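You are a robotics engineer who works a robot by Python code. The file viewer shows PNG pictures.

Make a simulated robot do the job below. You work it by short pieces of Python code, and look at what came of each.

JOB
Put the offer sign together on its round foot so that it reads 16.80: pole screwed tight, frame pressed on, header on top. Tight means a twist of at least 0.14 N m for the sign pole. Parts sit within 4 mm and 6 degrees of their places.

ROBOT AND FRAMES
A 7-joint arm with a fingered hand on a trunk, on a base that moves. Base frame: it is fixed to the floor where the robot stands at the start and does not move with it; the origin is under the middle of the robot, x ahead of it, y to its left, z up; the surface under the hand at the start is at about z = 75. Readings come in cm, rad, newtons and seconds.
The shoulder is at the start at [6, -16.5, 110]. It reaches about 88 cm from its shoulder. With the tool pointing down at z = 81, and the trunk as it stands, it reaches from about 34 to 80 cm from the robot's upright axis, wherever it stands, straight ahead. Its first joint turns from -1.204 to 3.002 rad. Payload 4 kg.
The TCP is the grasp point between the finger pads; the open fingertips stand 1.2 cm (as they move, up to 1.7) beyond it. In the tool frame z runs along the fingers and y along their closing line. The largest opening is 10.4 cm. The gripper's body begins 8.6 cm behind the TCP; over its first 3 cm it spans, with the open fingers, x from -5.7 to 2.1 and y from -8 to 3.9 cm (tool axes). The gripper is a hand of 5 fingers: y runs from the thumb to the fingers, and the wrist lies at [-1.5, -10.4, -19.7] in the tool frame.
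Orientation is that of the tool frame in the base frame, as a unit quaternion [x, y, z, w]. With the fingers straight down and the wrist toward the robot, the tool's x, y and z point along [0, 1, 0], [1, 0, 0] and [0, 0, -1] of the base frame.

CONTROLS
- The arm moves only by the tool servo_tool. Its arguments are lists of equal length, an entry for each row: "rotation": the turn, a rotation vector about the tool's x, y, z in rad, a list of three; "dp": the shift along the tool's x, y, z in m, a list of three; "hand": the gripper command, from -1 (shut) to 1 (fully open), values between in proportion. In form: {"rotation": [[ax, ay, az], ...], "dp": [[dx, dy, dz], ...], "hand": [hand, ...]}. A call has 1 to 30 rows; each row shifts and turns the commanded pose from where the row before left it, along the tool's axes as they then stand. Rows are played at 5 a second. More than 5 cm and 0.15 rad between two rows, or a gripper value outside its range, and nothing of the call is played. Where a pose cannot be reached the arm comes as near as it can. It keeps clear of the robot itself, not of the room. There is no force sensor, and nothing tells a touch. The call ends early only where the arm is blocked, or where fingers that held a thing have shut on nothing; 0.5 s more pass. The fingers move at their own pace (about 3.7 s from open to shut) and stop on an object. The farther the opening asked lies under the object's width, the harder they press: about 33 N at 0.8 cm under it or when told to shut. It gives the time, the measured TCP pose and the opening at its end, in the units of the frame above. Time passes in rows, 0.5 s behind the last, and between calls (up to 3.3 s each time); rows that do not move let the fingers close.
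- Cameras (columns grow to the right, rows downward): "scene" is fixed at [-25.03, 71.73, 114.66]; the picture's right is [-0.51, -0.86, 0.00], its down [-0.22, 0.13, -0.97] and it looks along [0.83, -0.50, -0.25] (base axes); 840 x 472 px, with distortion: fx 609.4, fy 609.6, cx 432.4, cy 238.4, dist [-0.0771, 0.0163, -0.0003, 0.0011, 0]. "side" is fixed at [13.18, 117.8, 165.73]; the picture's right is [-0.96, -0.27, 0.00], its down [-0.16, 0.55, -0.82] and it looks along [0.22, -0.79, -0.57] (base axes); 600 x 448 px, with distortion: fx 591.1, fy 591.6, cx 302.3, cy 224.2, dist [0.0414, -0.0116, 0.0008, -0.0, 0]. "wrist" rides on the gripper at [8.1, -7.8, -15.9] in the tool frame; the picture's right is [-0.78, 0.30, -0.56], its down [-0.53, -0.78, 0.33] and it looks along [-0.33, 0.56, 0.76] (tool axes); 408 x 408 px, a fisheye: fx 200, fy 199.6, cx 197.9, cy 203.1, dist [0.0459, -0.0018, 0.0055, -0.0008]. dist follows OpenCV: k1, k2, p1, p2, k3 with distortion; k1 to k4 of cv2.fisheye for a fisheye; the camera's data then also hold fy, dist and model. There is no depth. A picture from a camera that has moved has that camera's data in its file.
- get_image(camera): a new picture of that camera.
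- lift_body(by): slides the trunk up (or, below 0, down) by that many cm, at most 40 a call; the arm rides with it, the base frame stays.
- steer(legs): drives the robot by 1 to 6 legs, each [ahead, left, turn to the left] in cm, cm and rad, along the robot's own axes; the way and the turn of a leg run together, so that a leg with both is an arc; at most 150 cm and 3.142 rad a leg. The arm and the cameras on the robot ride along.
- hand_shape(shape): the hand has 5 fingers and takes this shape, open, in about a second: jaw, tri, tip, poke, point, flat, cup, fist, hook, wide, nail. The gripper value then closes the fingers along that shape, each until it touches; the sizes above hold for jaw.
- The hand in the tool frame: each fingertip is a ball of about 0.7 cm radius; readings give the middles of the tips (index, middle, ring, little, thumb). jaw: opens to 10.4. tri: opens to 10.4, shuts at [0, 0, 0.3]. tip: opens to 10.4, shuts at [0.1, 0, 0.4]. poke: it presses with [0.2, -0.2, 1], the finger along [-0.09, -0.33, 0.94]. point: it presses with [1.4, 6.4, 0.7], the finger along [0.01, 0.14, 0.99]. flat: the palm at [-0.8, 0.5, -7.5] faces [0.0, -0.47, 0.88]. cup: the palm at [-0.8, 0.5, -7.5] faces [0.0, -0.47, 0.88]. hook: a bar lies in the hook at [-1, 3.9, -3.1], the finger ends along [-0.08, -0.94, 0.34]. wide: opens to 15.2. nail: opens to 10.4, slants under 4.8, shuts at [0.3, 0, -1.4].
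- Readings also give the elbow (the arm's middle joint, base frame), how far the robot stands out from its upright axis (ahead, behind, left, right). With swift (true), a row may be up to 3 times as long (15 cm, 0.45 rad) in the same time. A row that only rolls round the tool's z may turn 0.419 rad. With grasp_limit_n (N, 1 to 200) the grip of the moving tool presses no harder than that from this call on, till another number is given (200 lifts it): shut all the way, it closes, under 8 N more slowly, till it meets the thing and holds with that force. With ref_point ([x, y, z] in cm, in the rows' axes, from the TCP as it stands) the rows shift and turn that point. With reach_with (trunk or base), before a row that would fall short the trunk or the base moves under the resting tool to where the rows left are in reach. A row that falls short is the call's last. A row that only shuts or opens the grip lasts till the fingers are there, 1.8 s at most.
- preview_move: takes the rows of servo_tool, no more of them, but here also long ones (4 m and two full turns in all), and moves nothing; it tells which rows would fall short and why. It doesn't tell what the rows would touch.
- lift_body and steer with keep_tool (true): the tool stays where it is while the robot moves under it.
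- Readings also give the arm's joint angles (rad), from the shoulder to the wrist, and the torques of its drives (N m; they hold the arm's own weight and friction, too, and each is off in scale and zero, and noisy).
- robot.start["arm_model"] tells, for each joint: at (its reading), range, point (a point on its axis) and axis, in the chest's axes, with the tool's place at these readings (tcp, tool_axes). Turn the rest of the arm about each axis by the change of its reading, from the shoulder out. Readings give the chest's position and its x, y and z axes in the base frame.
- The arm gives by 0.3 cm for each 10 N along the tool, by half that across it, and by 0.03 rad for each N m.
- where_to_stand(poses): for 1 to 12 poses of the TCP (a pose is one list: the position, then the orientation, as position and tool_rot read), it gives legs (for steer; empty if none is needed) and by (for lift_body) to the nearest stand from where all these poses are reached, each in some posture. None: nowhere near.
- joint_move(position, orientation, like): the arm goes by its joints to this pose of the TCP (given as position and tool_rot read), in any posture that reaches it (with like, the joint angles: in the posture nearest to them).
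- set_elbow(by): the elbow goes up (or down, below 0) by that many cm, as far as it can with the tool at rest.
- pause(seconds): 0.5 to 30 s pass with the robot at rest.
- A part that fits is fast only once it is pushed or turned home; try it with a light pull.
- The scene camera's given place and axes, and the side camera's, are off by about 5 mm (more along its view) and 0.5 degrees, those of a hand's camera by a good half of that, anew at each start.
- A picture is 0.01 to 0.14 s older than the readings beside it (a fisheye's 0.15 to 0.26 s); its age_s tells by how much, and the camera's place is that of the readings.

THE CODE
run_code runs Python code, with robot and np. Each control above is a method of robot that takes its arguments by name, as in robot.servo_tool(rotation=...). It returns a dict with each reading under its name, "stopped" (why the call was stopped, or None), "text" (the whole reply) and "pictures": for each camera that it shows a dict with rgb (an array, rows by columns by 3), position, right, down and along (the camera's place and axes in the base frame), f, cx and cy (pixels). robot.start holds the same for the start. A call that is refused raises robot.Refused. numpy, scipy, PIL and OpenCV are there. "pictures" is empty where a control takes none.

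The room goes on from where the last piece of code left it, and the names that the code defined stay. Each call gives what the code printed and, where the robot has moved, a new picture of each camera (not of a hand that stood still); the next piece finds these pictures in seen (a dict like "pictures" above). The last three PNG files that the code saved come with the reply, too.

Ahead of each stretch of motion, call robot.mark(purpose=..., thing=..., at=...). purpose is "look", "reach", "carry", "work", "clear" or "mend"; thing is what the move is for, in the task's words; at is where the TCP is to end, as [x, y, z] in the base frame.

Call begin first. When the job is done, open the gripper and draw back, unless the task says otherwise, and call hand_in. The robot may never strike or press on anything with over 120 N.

Request:
begin()

```text
The code runs in /workdir/runs/start0.
t: 0.0
position: [48.76, -18.68, 97.1]
tool_rot: [0.707, 0.707, 0.0, -0.001]
grip_width: 10.34
shape: jaw
fingertips: [[0.59, 5.76, 0.28], [-1.08, 5.81, 0.37], [-2.76, 5.9, -0.01], [-4.24, 5.73, -1.92], [-0.04, -5.9, 0.21]]
joint angles: [0.803, 0.684, -0.314, 2.22, 0.787, -2.014, 0.684]
joint torques: [12.38, 3.44, 6.79, 0.67, -0.33, 0.73, 0.1]
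elbow: [26.65, -37.39, 92.91]
trunk travel left (down, up): [-59.5, 31.5]
robot x, y, heading: [-0.19, 0.41, 0.001]
stands out: [56.3, 24.0, 24.0, 45.5]
chest position: [0.2, -0.27, 109.98]
chest axes: [[1.0, 0.0, -0.0022], [0.0, 1.0, 0.0027], [0.0022, -0.0027, 1.0]]
at 0 s; pictures: scene, wrist, side
```

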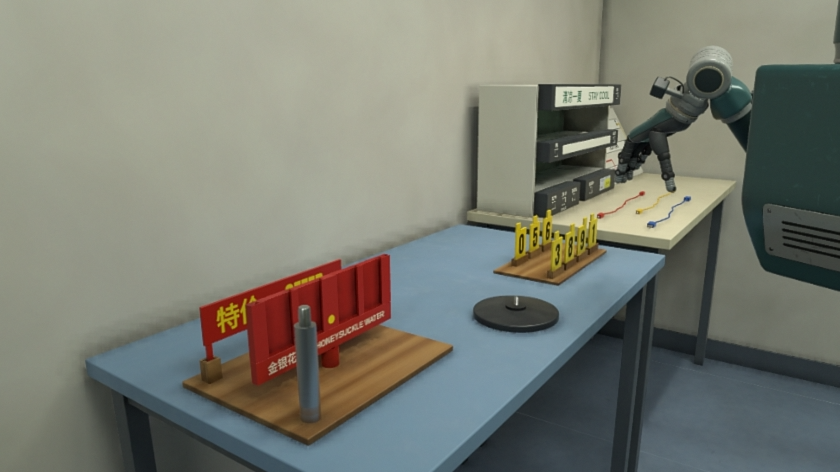

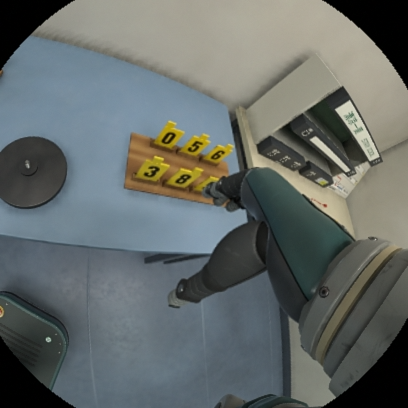

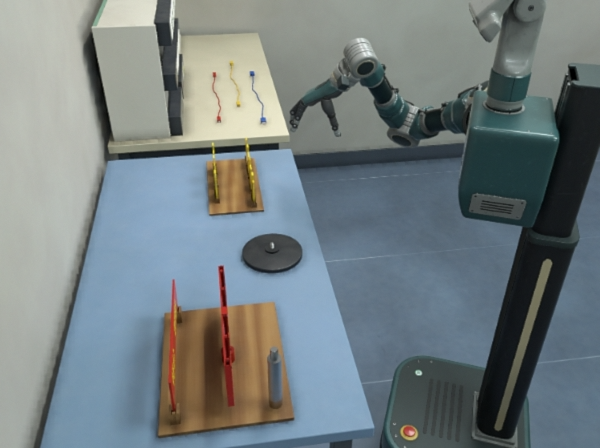

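```python
import numpy as np, cv2
from PIL import Image
s=robot.start
print(s.keys())
print(s['arm_model'])
for k,p in s['pictures'].items():
    print(k,{a:(b if a!='rgb' else b.shape) for a,b in p.items()})
    Image.fromarray(p['rgb']).save(f'{k}0.png')
def crop(img,x0,y0,x1,y1,sc,name):
    Image.fromarray(img[y0:y1,x0:x1]).resize(((x1-x0)*sc,(y1-y0)*sc),Image.BICUBIC).save(name)
P=s['pictures']
crop(P['scene']['rgb'],170,235,470,455,4,'a.png')
crop(P['scene']['rgb'],460,195,640,345,7,'b.png')
crop(P['side']['rgb'],140,130,330,448,4,'c.png')
```

```text
dict_keys(['stopped', 'text', 't', 'position', 'tool_rot', 'grip_width', 'shape', 'fingertips', 'joint angles', 'joint torques', 'elbow', 'trunk travel left (down, up)', 'robot x, y, heading', 'stands out', 'chest position', 'chest axes', 'pictures', 'arm_model'])
{'at': [0.80338, 0.68347, -0.31329, 2.21936, 0.78767, -2.01394, 0.68382], 'range': [[-1.15192, 2.96706], [-0.40143, 2.56563], [-2.56563, 2.56563], [0.03491, 2.51327], [-2.86234, 2.86234], [-2.00713, 2.00713], [-3.00197, 3.00197]], 'point': [[5.76, -9.21, 0.03], [5.76, -16.21, 0.05], [11.46, -22.66, -5.41], [26.37, -37.24, -17.06], [31.29, -32.08, -9.44], [37.8, -19.59, 7.15], [41.12, -19.61, 2.76]], 'axis': [[0.0, -1.0, 0.0027], [-0.6927, -0.0019, -0.7212], [0.5592, -0.6329, -0.5355], [-0.2197, -0.736, 0.6404], [0.2992, 0.574, 0.7623], [0.5031, -0.7737, 0.3851], [0.6042, -0.0037, -0.7968]], 'slides': [False, False, False, False, False, False, False], 'tcp': [48.3, -18.18, -12.55], 'tool_axes': [[0.0003, 1.0, -0.0044], [1.0, -0.0003, 0.003], [0.003, -0.0044, -1.0]]}
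scene {'position': array([-25.03,  71.73, 114.66]), 'right': array([-0.5145, -0.8575,  0.    ]), 'down': array([-0.2152,  0.1291, -0.968 ]), 'along': array([ 0.83  , -0.4981, -0.251 ]), 'f': 609.4, 'cx': 432.4, 'cy': 238.4, 'fy': 609.6, 'dist': array([-0.0771,  0.0163, -0.0003,  0.0011,  0.    ]), 'model': 'radial', 'age_s': 0.019, 'rgb': (472, 840, 3)}
wrist {'position': array([ 40.83, -10.64, 113.08]), 'right': array([ 0.2962, -0.7769,  0.5555]), 'down': array([-0.7771, -0.5342, -0.3328]), 'along': array([ 0.5553, -0.3332, -0.7619]), 'f': 200.0, 'cx': 197.9, 'cy': 203.1, 'fy': 199.6, 'dist': array([ 0.0459, -0.0018,  0.0055, -0.0008]), 'model': 'fisheye', 'age_s': 0.218, 'rgb': (408, 408, 3)}
side {'position': array([ 13.18, 117.8 , 165.73]), 'right': array([-0.9622, -0.2725,  0.    ]), 'down': array([-0.1566,  0.5531, -0.8183]), 'along': array([ 0.223 , -0.7873, -0.5748]), 'f': 591.1, 'cx': 302.3, 'cy': 224.2, 'fy': 591.6, 'dist': array([ 0.0414, -0.0116,  0.0008, -0.    ,  0.    ]), 'model': 'radial', 'age_s': 0.036, 'rgb': (448, 600, 3)}
at 0 s; pictures: a.png, b.png, c.png
```

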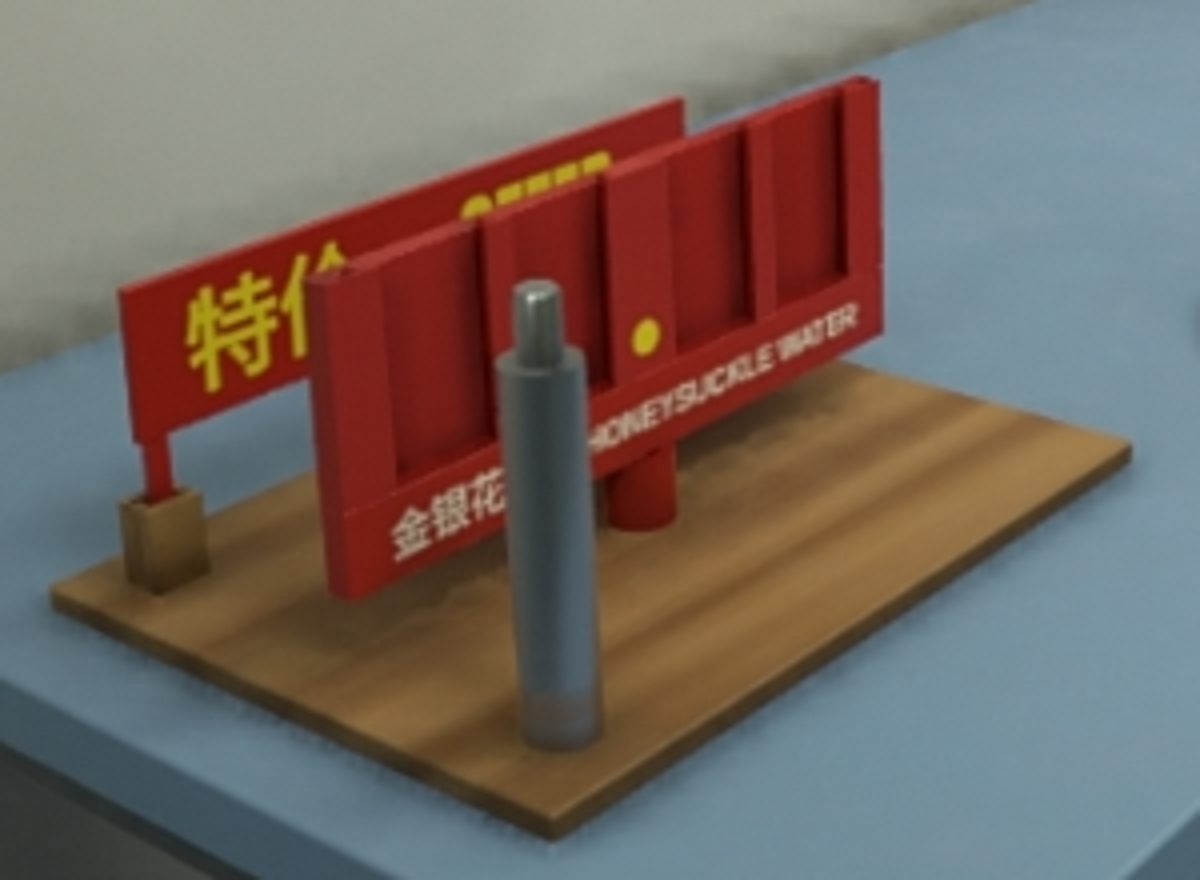

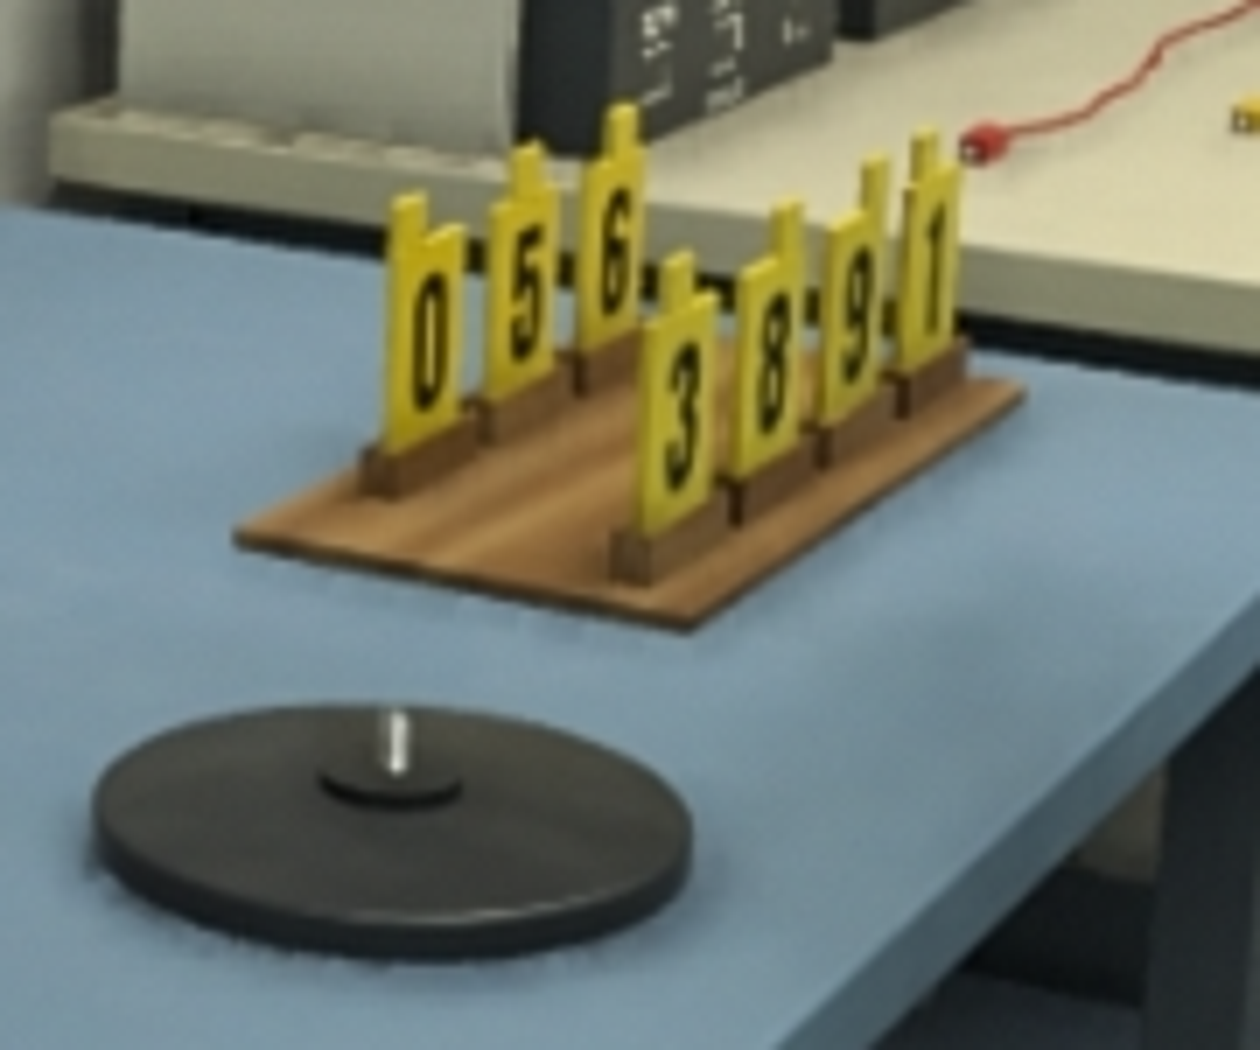

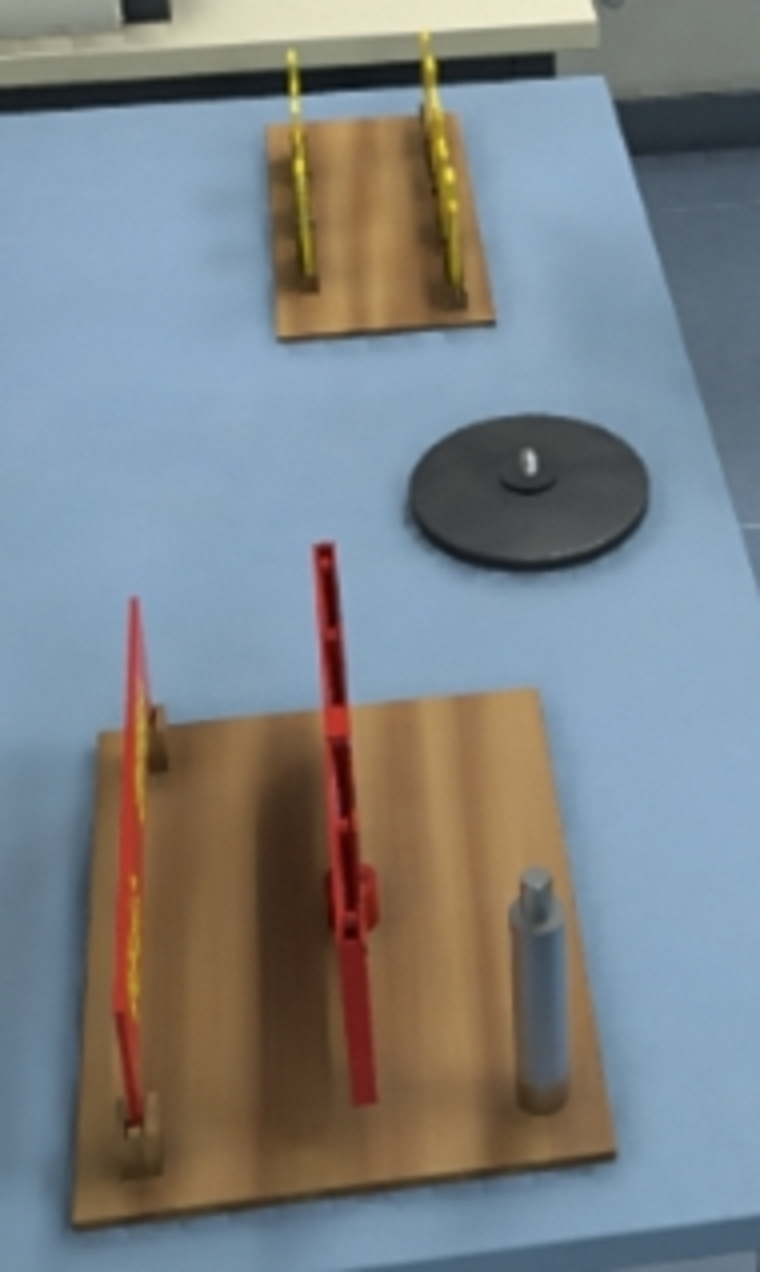

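```python
from scipy.spatial.transform import Rotation as Rot
from scipy.optimize import least_squares
from PIL import ImageDraw
def camR(p):
    R=np.array([p['right'],p['down'],p['along']],float).T
    u,_,vt=np.linalg.svd(R); return u@vt
def Kof(p): return np.array([[p['f'],0,p['cx']],[0,p['fy'],p['cy']],[0,0,1.]])
def proj(p,X):
    X=np.atleast_2d(np.array(X,float)); Xc=(X-np.array(p['position']))@camR(p)
    if p['model']=='fisheye':
        r=np.hypot(Xc[:,0],Xc[:,1]); th=np.arctan2(r,Xc[:,2]); k=p['dist']
        td=th*(1+k[0]*th**2+k[1]*th**4+k[2]*th**6+k[3]*th**8)
        r=np.maximum(r,1e-9)
        return np.stack([p['f']*td*Xc[:,0]/r+p['cx'],p['fy']*td*Xc[:,1]/r+p['cy']],1)
    uv,_=cv2.projectPoints(Xc.reshape(-1,1,3),np.zeros(3),np.zeros(3),Kof(p),np.array(p['dist'],float))
    return uv.reshape(-1,2)
def ray(p,uv):
    if p['model']=='fisheye':
        x=(uv[0]-p['cx'])/p['f']; y=(uv[1]-p['cy'])/p['fy']; td=np.hypot(x,y); k=p['dist']; th=td
        for i in range(30):
            th=td/(1+k[0]*th**2+k[1]*th**4+k[2]*th**6+k[3]*th**8)
        d=np.array([np.sin(th)*x/max(td,1e-9),np.sin(th)*y/max(td,1e-9),np.cos(th)])
    else:
        q=cv2.undistortPoints(np.array(uv,float).reshape(1,1,2),Kof(p),np.array(p['dist'],float)).ravel()
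        d=np.array([q[0],q[1],1.]); d/=np.linalg.norm(d)
    return np.array(p['position'],float),camR(p)@d
def onz(p,uv,z):
    o,d=ray(p,uv); return o+d*(z-o[2])/d[2]
def tri(obs):
    A=np.zeros((3,3));b=np.zeros(3)
    for p,uv in obs:
        o,d=ray(p,uv);M=np.eye(3)-np.outer(d,d);A+=M;b+=M@o
    X=np.linalg.solve(A,b)
    return X,[np.round(proj(p,X)[0]-uv,1) for p,uv in obs]
def crop(img,x0,y0,x1,y1,sc,name,grid=0,pts=None,gain=1.0):
    im=Image.fromarray(np.clip(img[y0:y1,x0:x1].astype(float)*gain,0,255).astype(np.uint8)).resize(((x1-x0)*sc,(y1-y0)*sc),Image.BICUBIC)
    d=ImageDraw.Draw(im)
    if grid:
        for x in range((x0//grid+1)*grid,x1,grid):
            X=(x-x0+.5)*sc; d.line([(X,0),(X,8)],fill=(255,255,255)); d.text((X+2,8),str(x),fill=(255,255,255))
            for y in range((y0//grid+1)*grid,y1,grid):
                Y=(y-y0+.5)*sc; d.point([(X,Y),(X+1,Y),(X-1,Y),(X,Y+1),(X,Y-1)],fill=(255,255,255))
        for y in range((y0//grid+1)*grid,y1,grid):
            Y=(y-y0+.5)*sc; d.line([(0,Y),(8,Y)],fill=(255,255,255)); d.text((10,Y-5),str(y),fill=(255,255,255))
    if pts is not None:
        for u,v in pts:
            X=(u-x0+.5)*sc;Y=(v-y0+.5)*sc
            d.ellipse([X-1.5,Y-1.5,X+1.5,Y+1.5],fill=(0,255,0))
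    im.save(name)
np.set_printoptions(precision=3,suppress=True,linewidth=160)
r=robot.get_image(camera='scene'); print(r.keys(), r['text'])
a=r['pictures']['scene']['rgb'].astype(float)-P['scene']['rgb']; print(a.std())
crop(P['wrist']['rgb'],0,100,250,240,5,'a.png',10)
crop(P['side']['rgb'],195,135,315,280,8,'b.png',10)
crop(P['side']['rgb'],150,255,305,445,6,'c.png',10)
```

```text
dict_keys(['stopped', 'text', 'taken', 'pictures']) taken
1.0862978395904959
at 0 s; pictures: a.png, b.png, c.png
```

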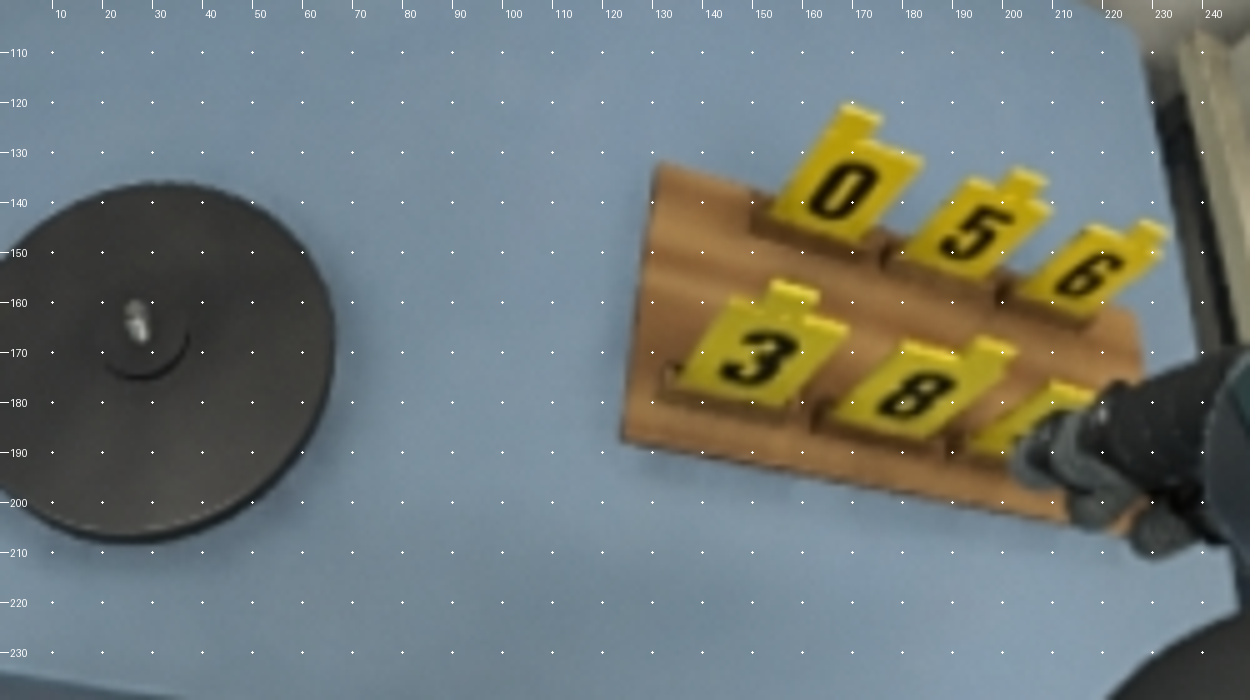

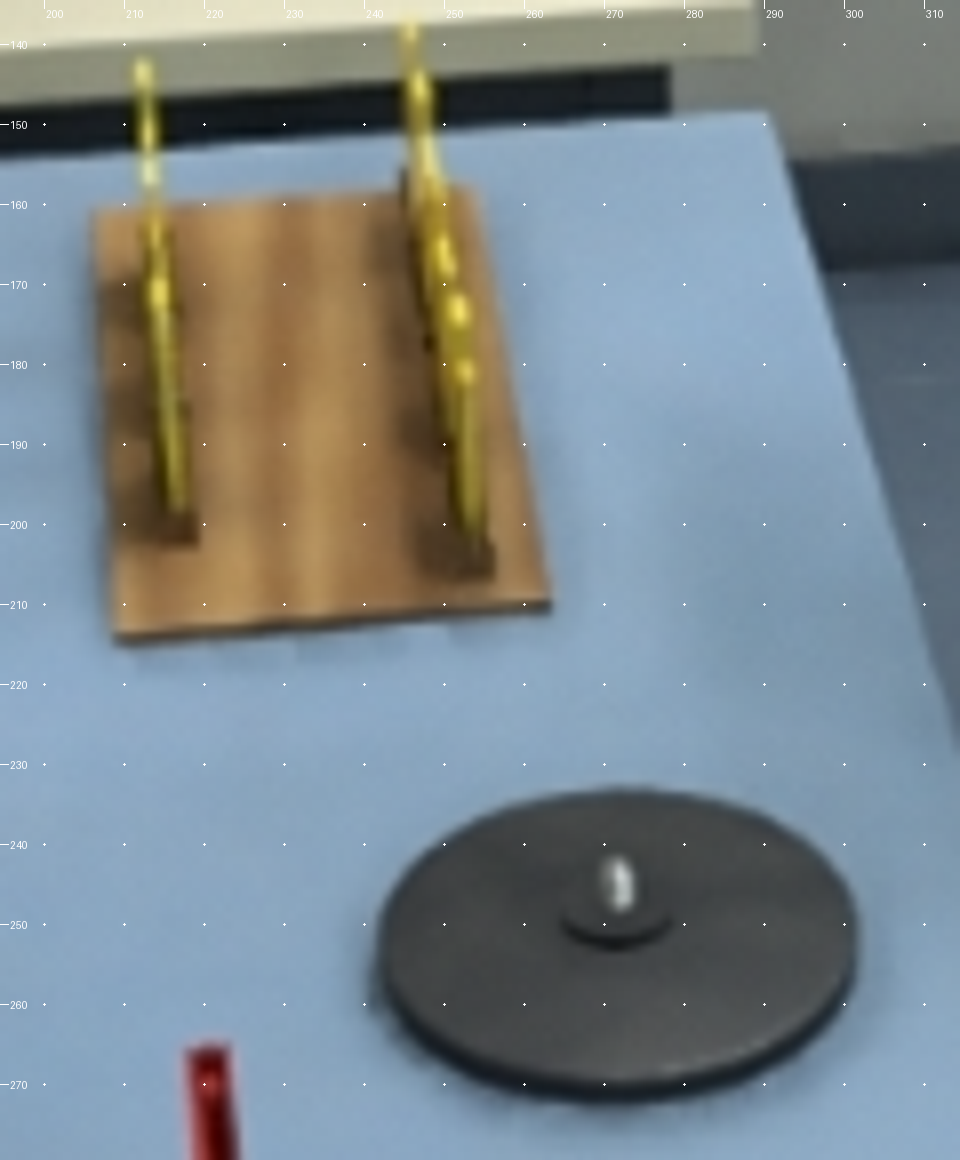

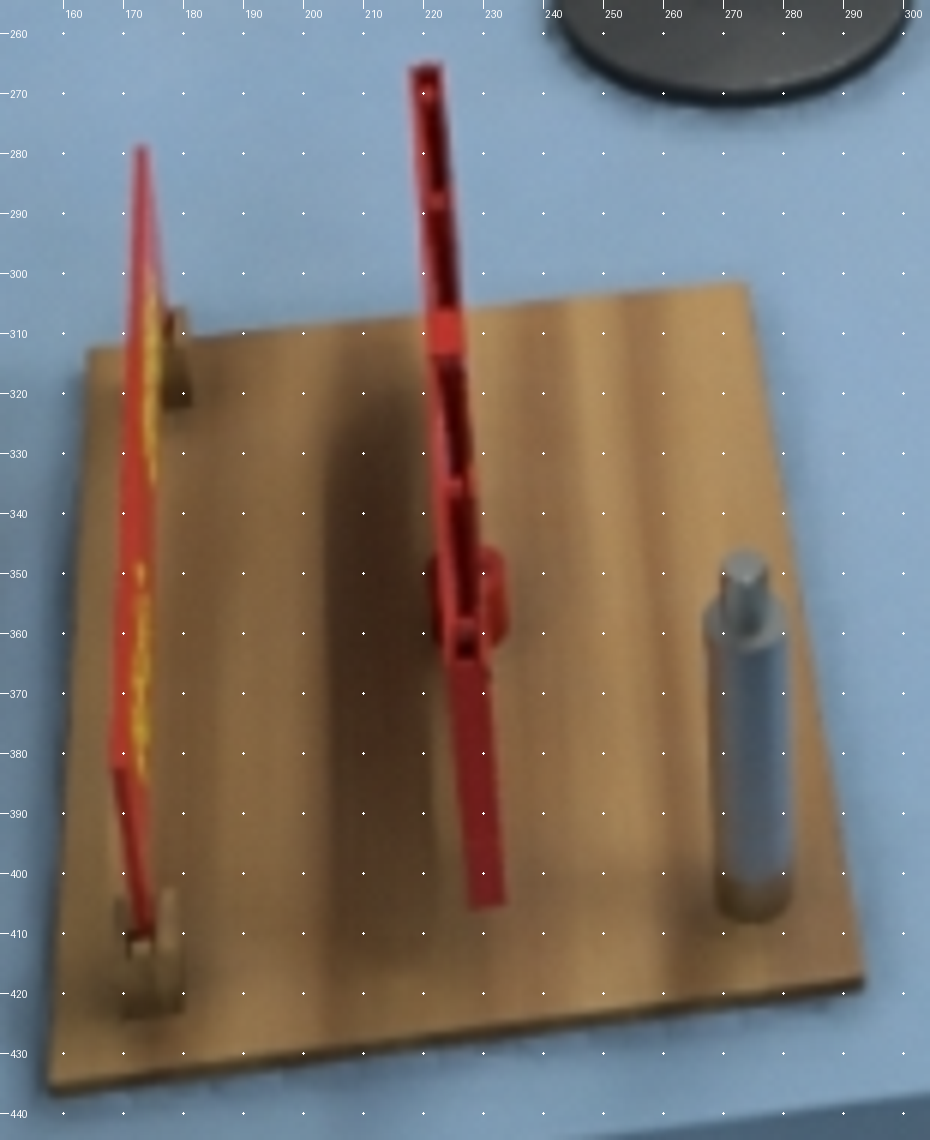

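```python
crop(P['scene']['rgb'],175,245,335,450,6,'a.png',10,gain=1.3)
crop(P['scene']['rgb'],310,245,465,375,7,'b.png',10,gain=1.3)
crop(P['scene']['rgb'],465,200,615,340,8,'c.png',10,gain=1.2)
```

```text
at 0 s; pictures: a.png, b.png, c.png
```

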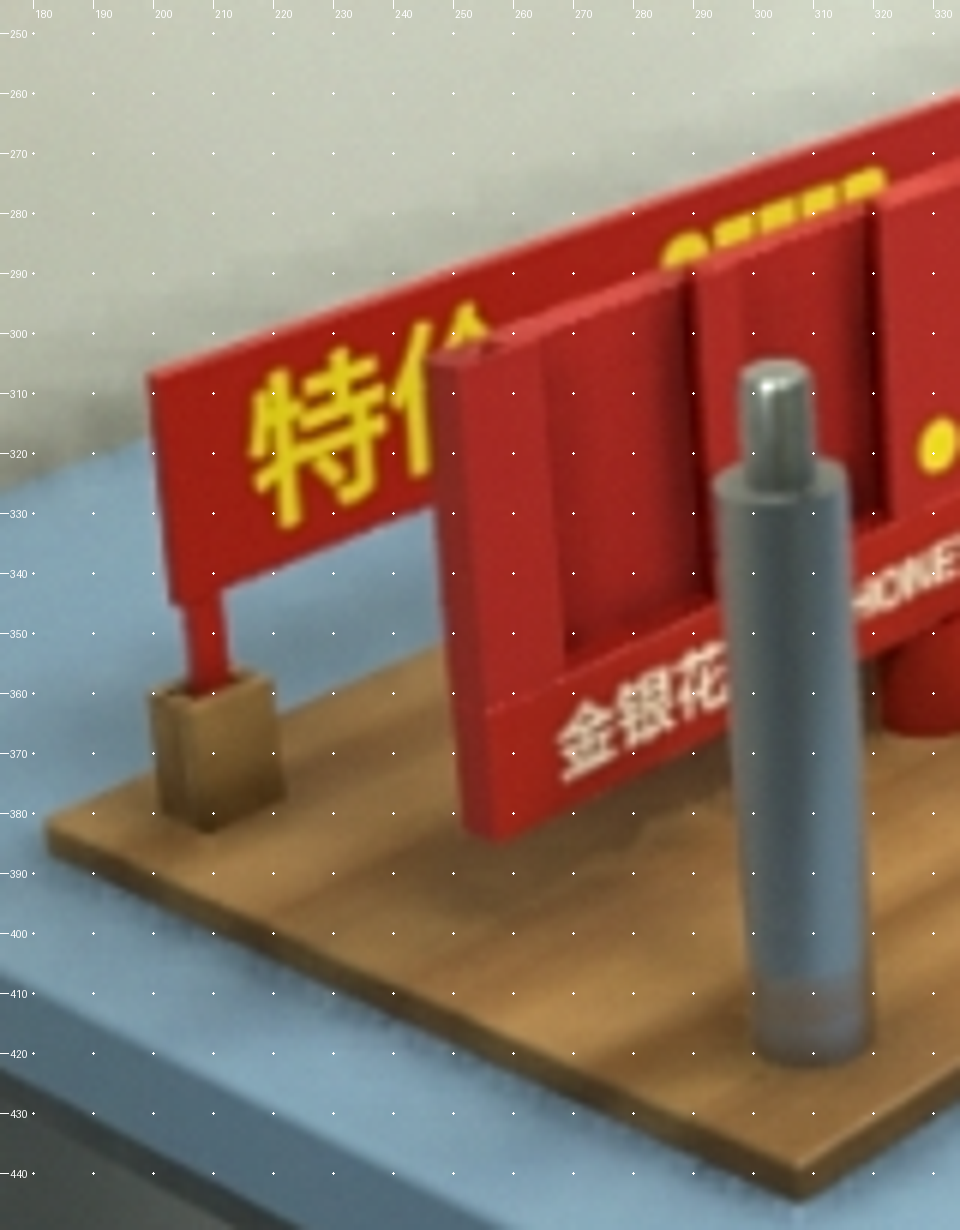

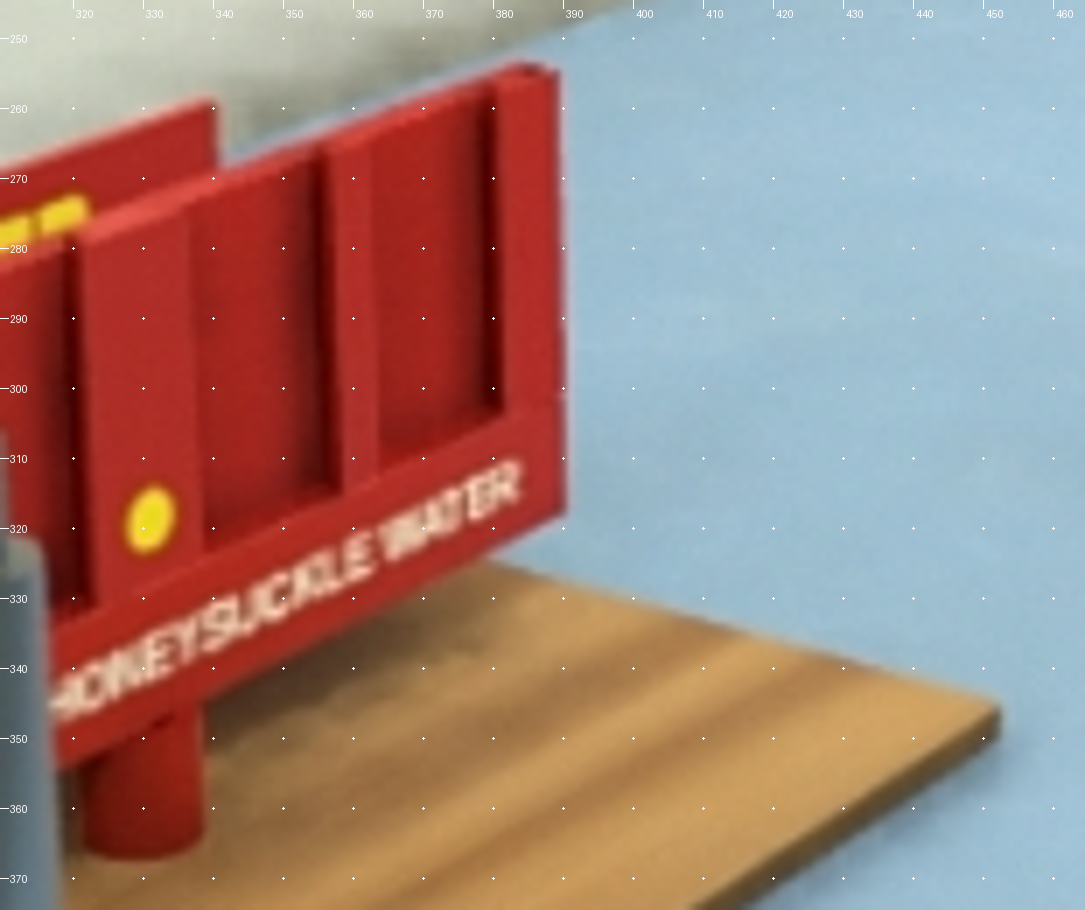

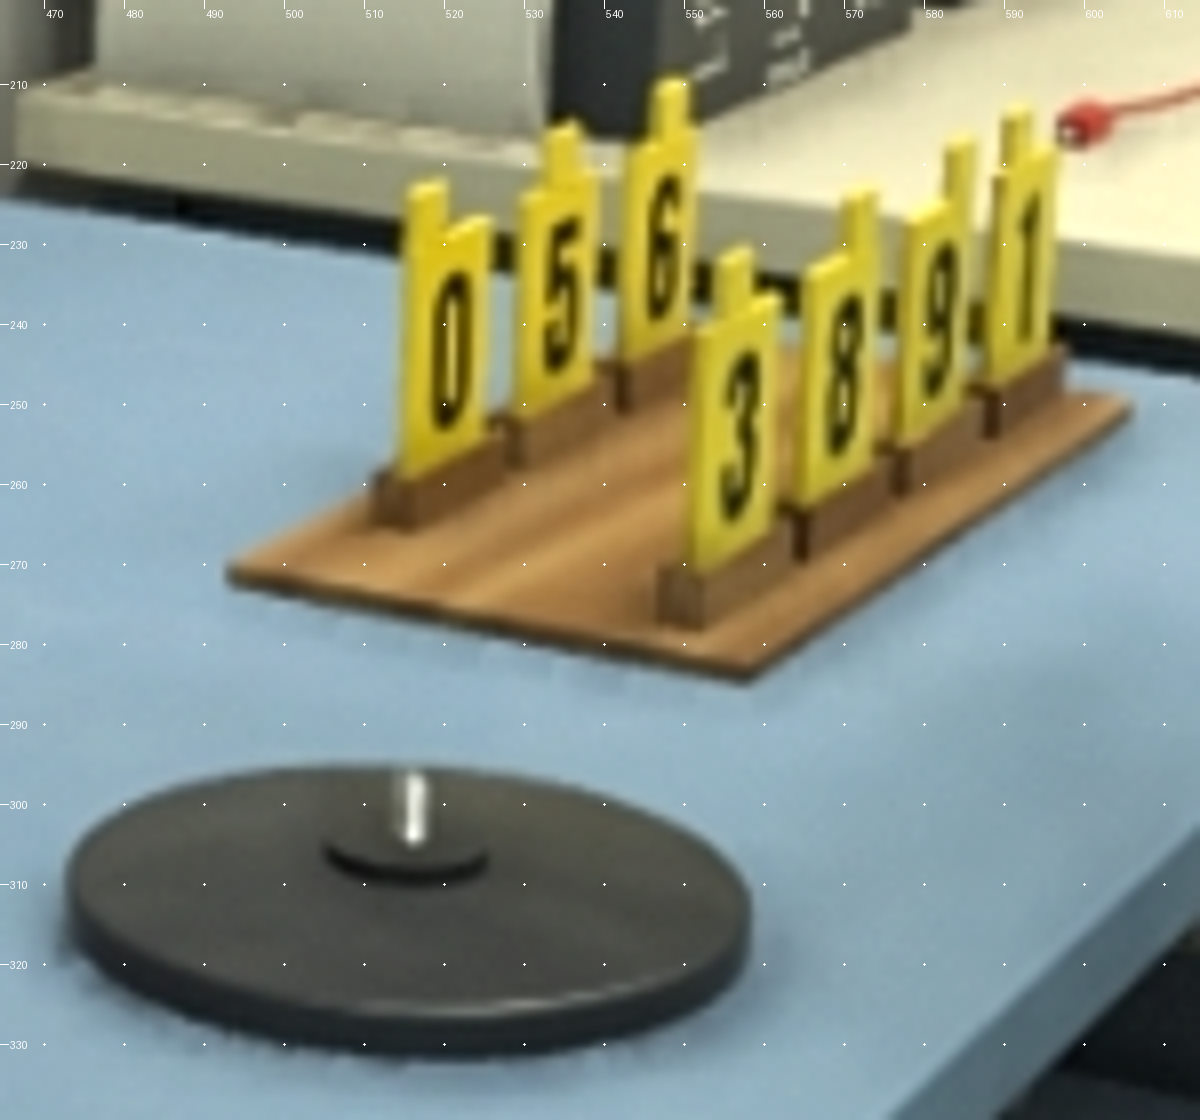

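```python
SC,SD,W0=P['scene'],P['side'],P['wrist']
pts={
'bigboard_near_left':dict(sc=(308,438.3),sd=(293.3,416.8)),
'bigboard_far_left':dict(sc=(182.2,381.3),sd=(157.3,434.8)),
'bigboard_near_right':dict(sc=(452.4,345.3),sd=(274,301.5)),
'smallboard_near_left':dict(sc=(558.2,282.3),sd=(263.3,209.3),w=(124,187)),
'smallboard_far_left':dict(sc=(493,270.3),sd=(208.6,213.3),w=(131.2,132)),
'smallboard_near_right':dict(sc=(606,249.2),sd=(253.6,157.8)),
'stud_top':dict(sc=(515.8,296),sd=(271.5,242.7),w=(26.5,161.5)),
'pole_top':dict(sc=(303.6,306.3),sd=(273.5,348.8)),
'frame_top_left_front':dict(sc=(250.3,305),sd=(230,364)),
'frame_top_right_front':dict(sc=(389.3,254.6),sd=(223.3,265)),
'frame_bot_left_front':dict(sc=(257.8,385),sd=(233.8,405.3)),
'header_top_left':dict(sc=(199.5,307.2),sd=(168.8,381.5)),
'header_top_right':dict(sc=(339.8,258.3),sd=(173,278.6)),
'table_near_right':dict(sc=(664.5,255),sd=(290.8,148.2)),
'tab0':dict(sc=(517.8,222.2),sd=(214.3,171),w=(171.8,122)),
'tab3':dict(sc=(556.2,231),sd=(251.7,173),w=(158.7,157)),
'tab6':dict(sc=(548.5,209.3),sd=(212.2,143),w=(230,145)),
'tab8':dict(sc=(572,223),w=(198.5,168.2)),
'tab1':dict(sc=(591.5,213),sd=(245.7,138)),
}
cams=dict(sc=SC,sd=SD,w=W0)
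for k,v in pts.items():
    X,e=tri([(cams[c],np.array(uv)) for c,uv in v.items()]); print(k,X,e)
crop(P['scene']['rgb'],600,130,700,210,10,'a.png',10,gain=1.5)
crop(P['side']['rgb'],275,85,355,145,10,'b.png',10,gain=1.5)
crop(P['wrist']['rgb'],150,150,330,330,6,'c.png',10,gain=1.5)
```

```text
bigboard_near_left [33.167 53.138 76.056] [array([-0.8,  1. ]), array([ 0.1, -0.8])]
bigboard_far_left [55.044 63.019 75.792] [array([-0.2,  0.2]), array([ 0. , -0.2])]
bigboard_near_right [45.815 25.673 76.212] [array([ 0.2, -0.3]), array([-0.1,  0.2])]
smallboard_near_left [60.947 -9.909 75.413] [array([2.6, 0.7]), array([-1.4, -0.4]), array([-1.2, -0.7])]
smallboard_far_left [74.507 -3.668 75.441] [array([ 2.3, -0. ]), array([-1.4,  0.2]), array([-0.8, -0.4])]
smallboard_near_right [ 72.316 -34.793  76.342] [array([ 0.7, -0.7]), array([-0.3,  0.7])]
stud_top [52.58   7.816 78.366] [array([2.5, 1.2]), array([-1.4, -0.3]), array([-1. , -0.9])]
pole_top [37.128 51.273 90.243] [array([-0.1,  0.1]), array([ 0. , -0.1])]
frame_top_left_front [43.413 55.662 89.223] [array([ 0.2, -0.2]), array([-0. ,  0.2])]
frame_top_right_front [54.452 31.56  89.196] [array([ 0.6, -0.7]), array([-0.2,  0.6])]
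frame_bot_left_front [43.44  55.673 78.679] [array([-0.3,  0.4]), array([ 0. , -0.4])]
header_top_left [52.897 59.949 86.659] [array([ 0.5, -0.5]), array([-0.1,  0.5])]
header_top_right [63.946 35.781 86.844] [array([ 0.5, -0.6]), array([-0.2,  0.6])]
table_near_right [ 63.331 -44.969  75.706] [array([ 1.1, -1.2]), array([-0.6,  1. ])]
tab0 [ 74.765 -10.243  85.119] [array([2.6, 0.1]), array([-1.6, -0.2]), array([-1.3, -0.4])]
tab3 [ 64.69  -12.127  85.055] [array([2.7, 0.1]), array([-1.7, -0.2]), array([-1.5, -0.5])]
tab6 [ 81.542 -24.984  85.274] [array([ 2.5, -0.4]), array([-1.4, -0. ]), array([-1.2, -0.5])]
tab8 [ 69.138 -20.287  84.743] [array([1. , 0.7]), array([ 0.1, -1.3])]
tab1 [ 72.41  -29.347  85.741] [array([ 0.9, -1. ]), array([-0.5,  0.9])]
at 0 s; pictures: a.png, b.png, c.png
```

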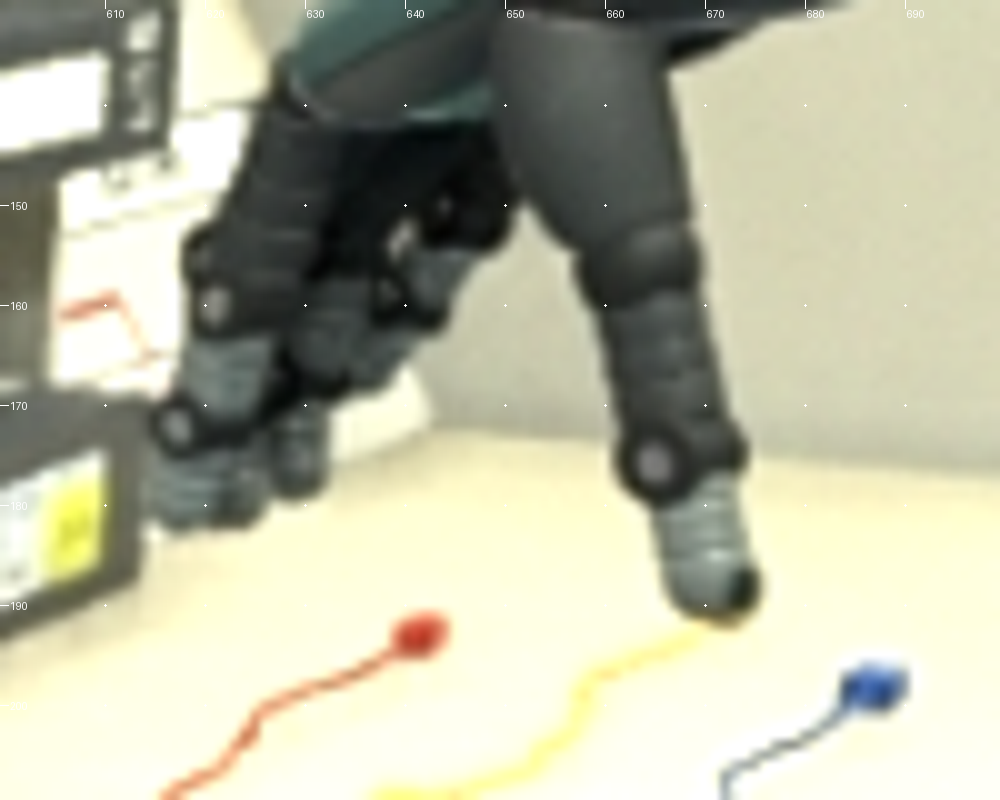

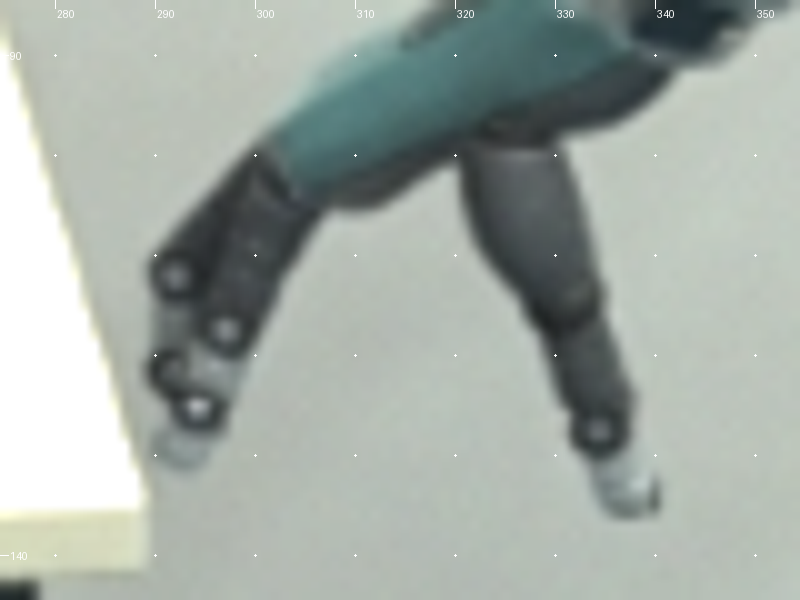

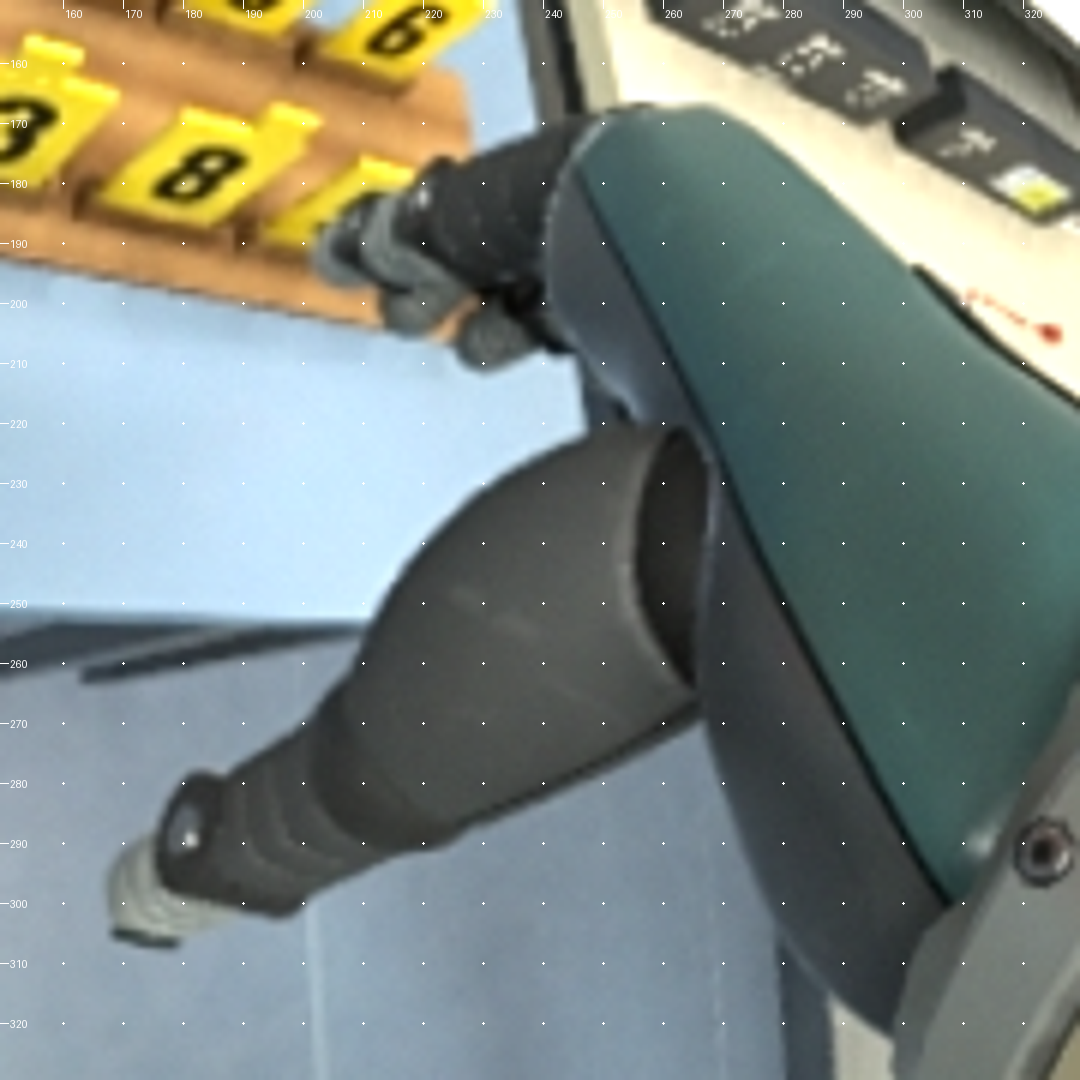

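```python
TH=np.radians(24.6)
U=np.array([np.cos(TH),np.sin(TH),0]);V=np.array([-np.sin(TH),np.cos(TH),0]);Z=np.array([0,0,1.])
TB=np.array([U,V,Z]).T
def uvz(X): return np.array(X)@TB
def xyz(q): return np.array(q)@TB.T
for k,v in pts.items():
    X,e=tri([(cams[c],np.array(uv)) for c,uv in v.items()]); print(k,uvz(X))
def Rdown(yaw):  # tool y points along heading yaw
    c,s_=np.cos(yaw),np.sin(yaw)
    return np.array([[-s_,c,0],[c,s_,0],[0,0,-1.]]).T
def quat(R): return Rot.from_matrix(R).as_quat()
def pose(X,R): return [float(a) for a in X]+[float(a) for a in quat(R)]
tg=dict(pole=(55.1,31.2,86),frame=(63.2,19.3,87.5),header=(73,19.3,85),c1=(53.7,-56.8,84),c6=(63.7,-56.6,84),c0=(63.7,-40,84),foot=(51,-14.8,87),sign=(51,-14.8,113))
poses=[pose(xyz(v),Rdown(TH)) for v in tg.values()]
print(robot.where_to_stand(poses=poses)['text'])
am=robot.start['arm_model']
q0=np.array(am['at']);JP=np.array(am['point']);JA=np.array(am['axis']);JA/=np.linalg.norm(JA,axis=1)[:,None];JR=np.array(am['range'])
def fk(q):
    R=np.eye(3);t=np.zeros(3);P_=[];A_=[]
    for i in range(7):
        P_.append(R@JP[i]+t);A_.append(R@JA[i])
        Ri=Rot.from_rotvec(JA[i]*(q[i]-q0[i])).as_matrix()
        t=t+R@(JP[i]-Ri@JP[i]);R=R@Ri
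    return R@np.array(am['tcp'])+t,R@np.array(am['tool_axes']).T,np.array(P_),np.array(A_)
print(fk(np.zeros(7)))
R0=Rot.from_quat(s['tool_rot']).as_matrix();tips=np.array(s['position'])+np.array(s['fingertips'])@R0.T
for c in cams: print(c,proj(cams[c],tips))
```

```text
bigboard_near_left [52.277 34.509 76.056]
bigboard_far_left [76.281 34.385 75.792]
bigboard_near_right [52.344  4.271 76.212]
smallboard_near_left [ 51.291 -34.38   75.413]
smallboard_far_left [ 66.217 -34.351  75.441]
smallboard_near_right [ 51.268 -61.739  76.342]
stud_top [ 51.061 -14.781  78.366]
pole_top [55.102 31.164 90.243]
frame_top_left_front [62.644 32.538 89.223]
frame_top_right_front [62.647  6.028 89.196]
frame_bot_left_front [62.673 32.536 78.679]
header_top_left [73.052 32.488 86.659]
header_top_right [73.036  5.914 86.844]
table_near_right [ 38.863 -67.251  75.706]
tab0 [ 63.715 -40.437  85.119]
tab3 [ 53.77  -37.955  85.055]
tab6 [ 63.741 -56.66   85.274]
tab8 [ 54.418 -47.227  84.743]
tab1 [ 53.621 -56.826  85.741]
legs: [[7.5, 7.5, 0.0], [0.0, 0.0, 0.524]]
by: -10.0
(array([  2.426, -14.931, -88.   ]), array([[-0.   ,  0.8  , -0.6  ],
       [ 1.   , -0.001, -0.002],
       [-0.003, -0.6  , -0.8  ]]), array([[  5.76 ,  -9.21 ,   0.03 ],
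       [  5.761, -16.21 ,   0.05 ],
       [  5.781, -16.235, -10.144],
       [  7.831, -16.292, -33.943],
       [  5.855, -16.32 , -44.189],
       [  5.906, -16.377, -65.952],
       [  5.913, -16.387, -71.456]]), array([[ 0.   , -1.   ,  0.003],
       [-1.   ,  0.   , -0.002],
       [ 0.002, -0.003, -1.   ],
       [ 0.   , -1.   ,  0.003],
       [ 0.002, -0.003, -1.   ],
       [ 0.   , -1.   ,  0.003],
       [ 0.002, -0.003, -1.   ]]))
sc [[621.889 178.305]
 [627.669 178.081]
 [633.416 175.42 ]
 [640.056 165.202]
 [675.043 186.597]]
sd [[291.878 128.316]
 [293.501 125.93 ]
 [294.949 121.938]
 [297.06  113.134]
 [335.584 132.392]]
w [[205.051 192.057]
 [215.716 199.991]
 [228.453 205.979]
 [248.452 208.588]
 [173.531 296.672]]
at 0 s; pictures: scene, wrist, side
```

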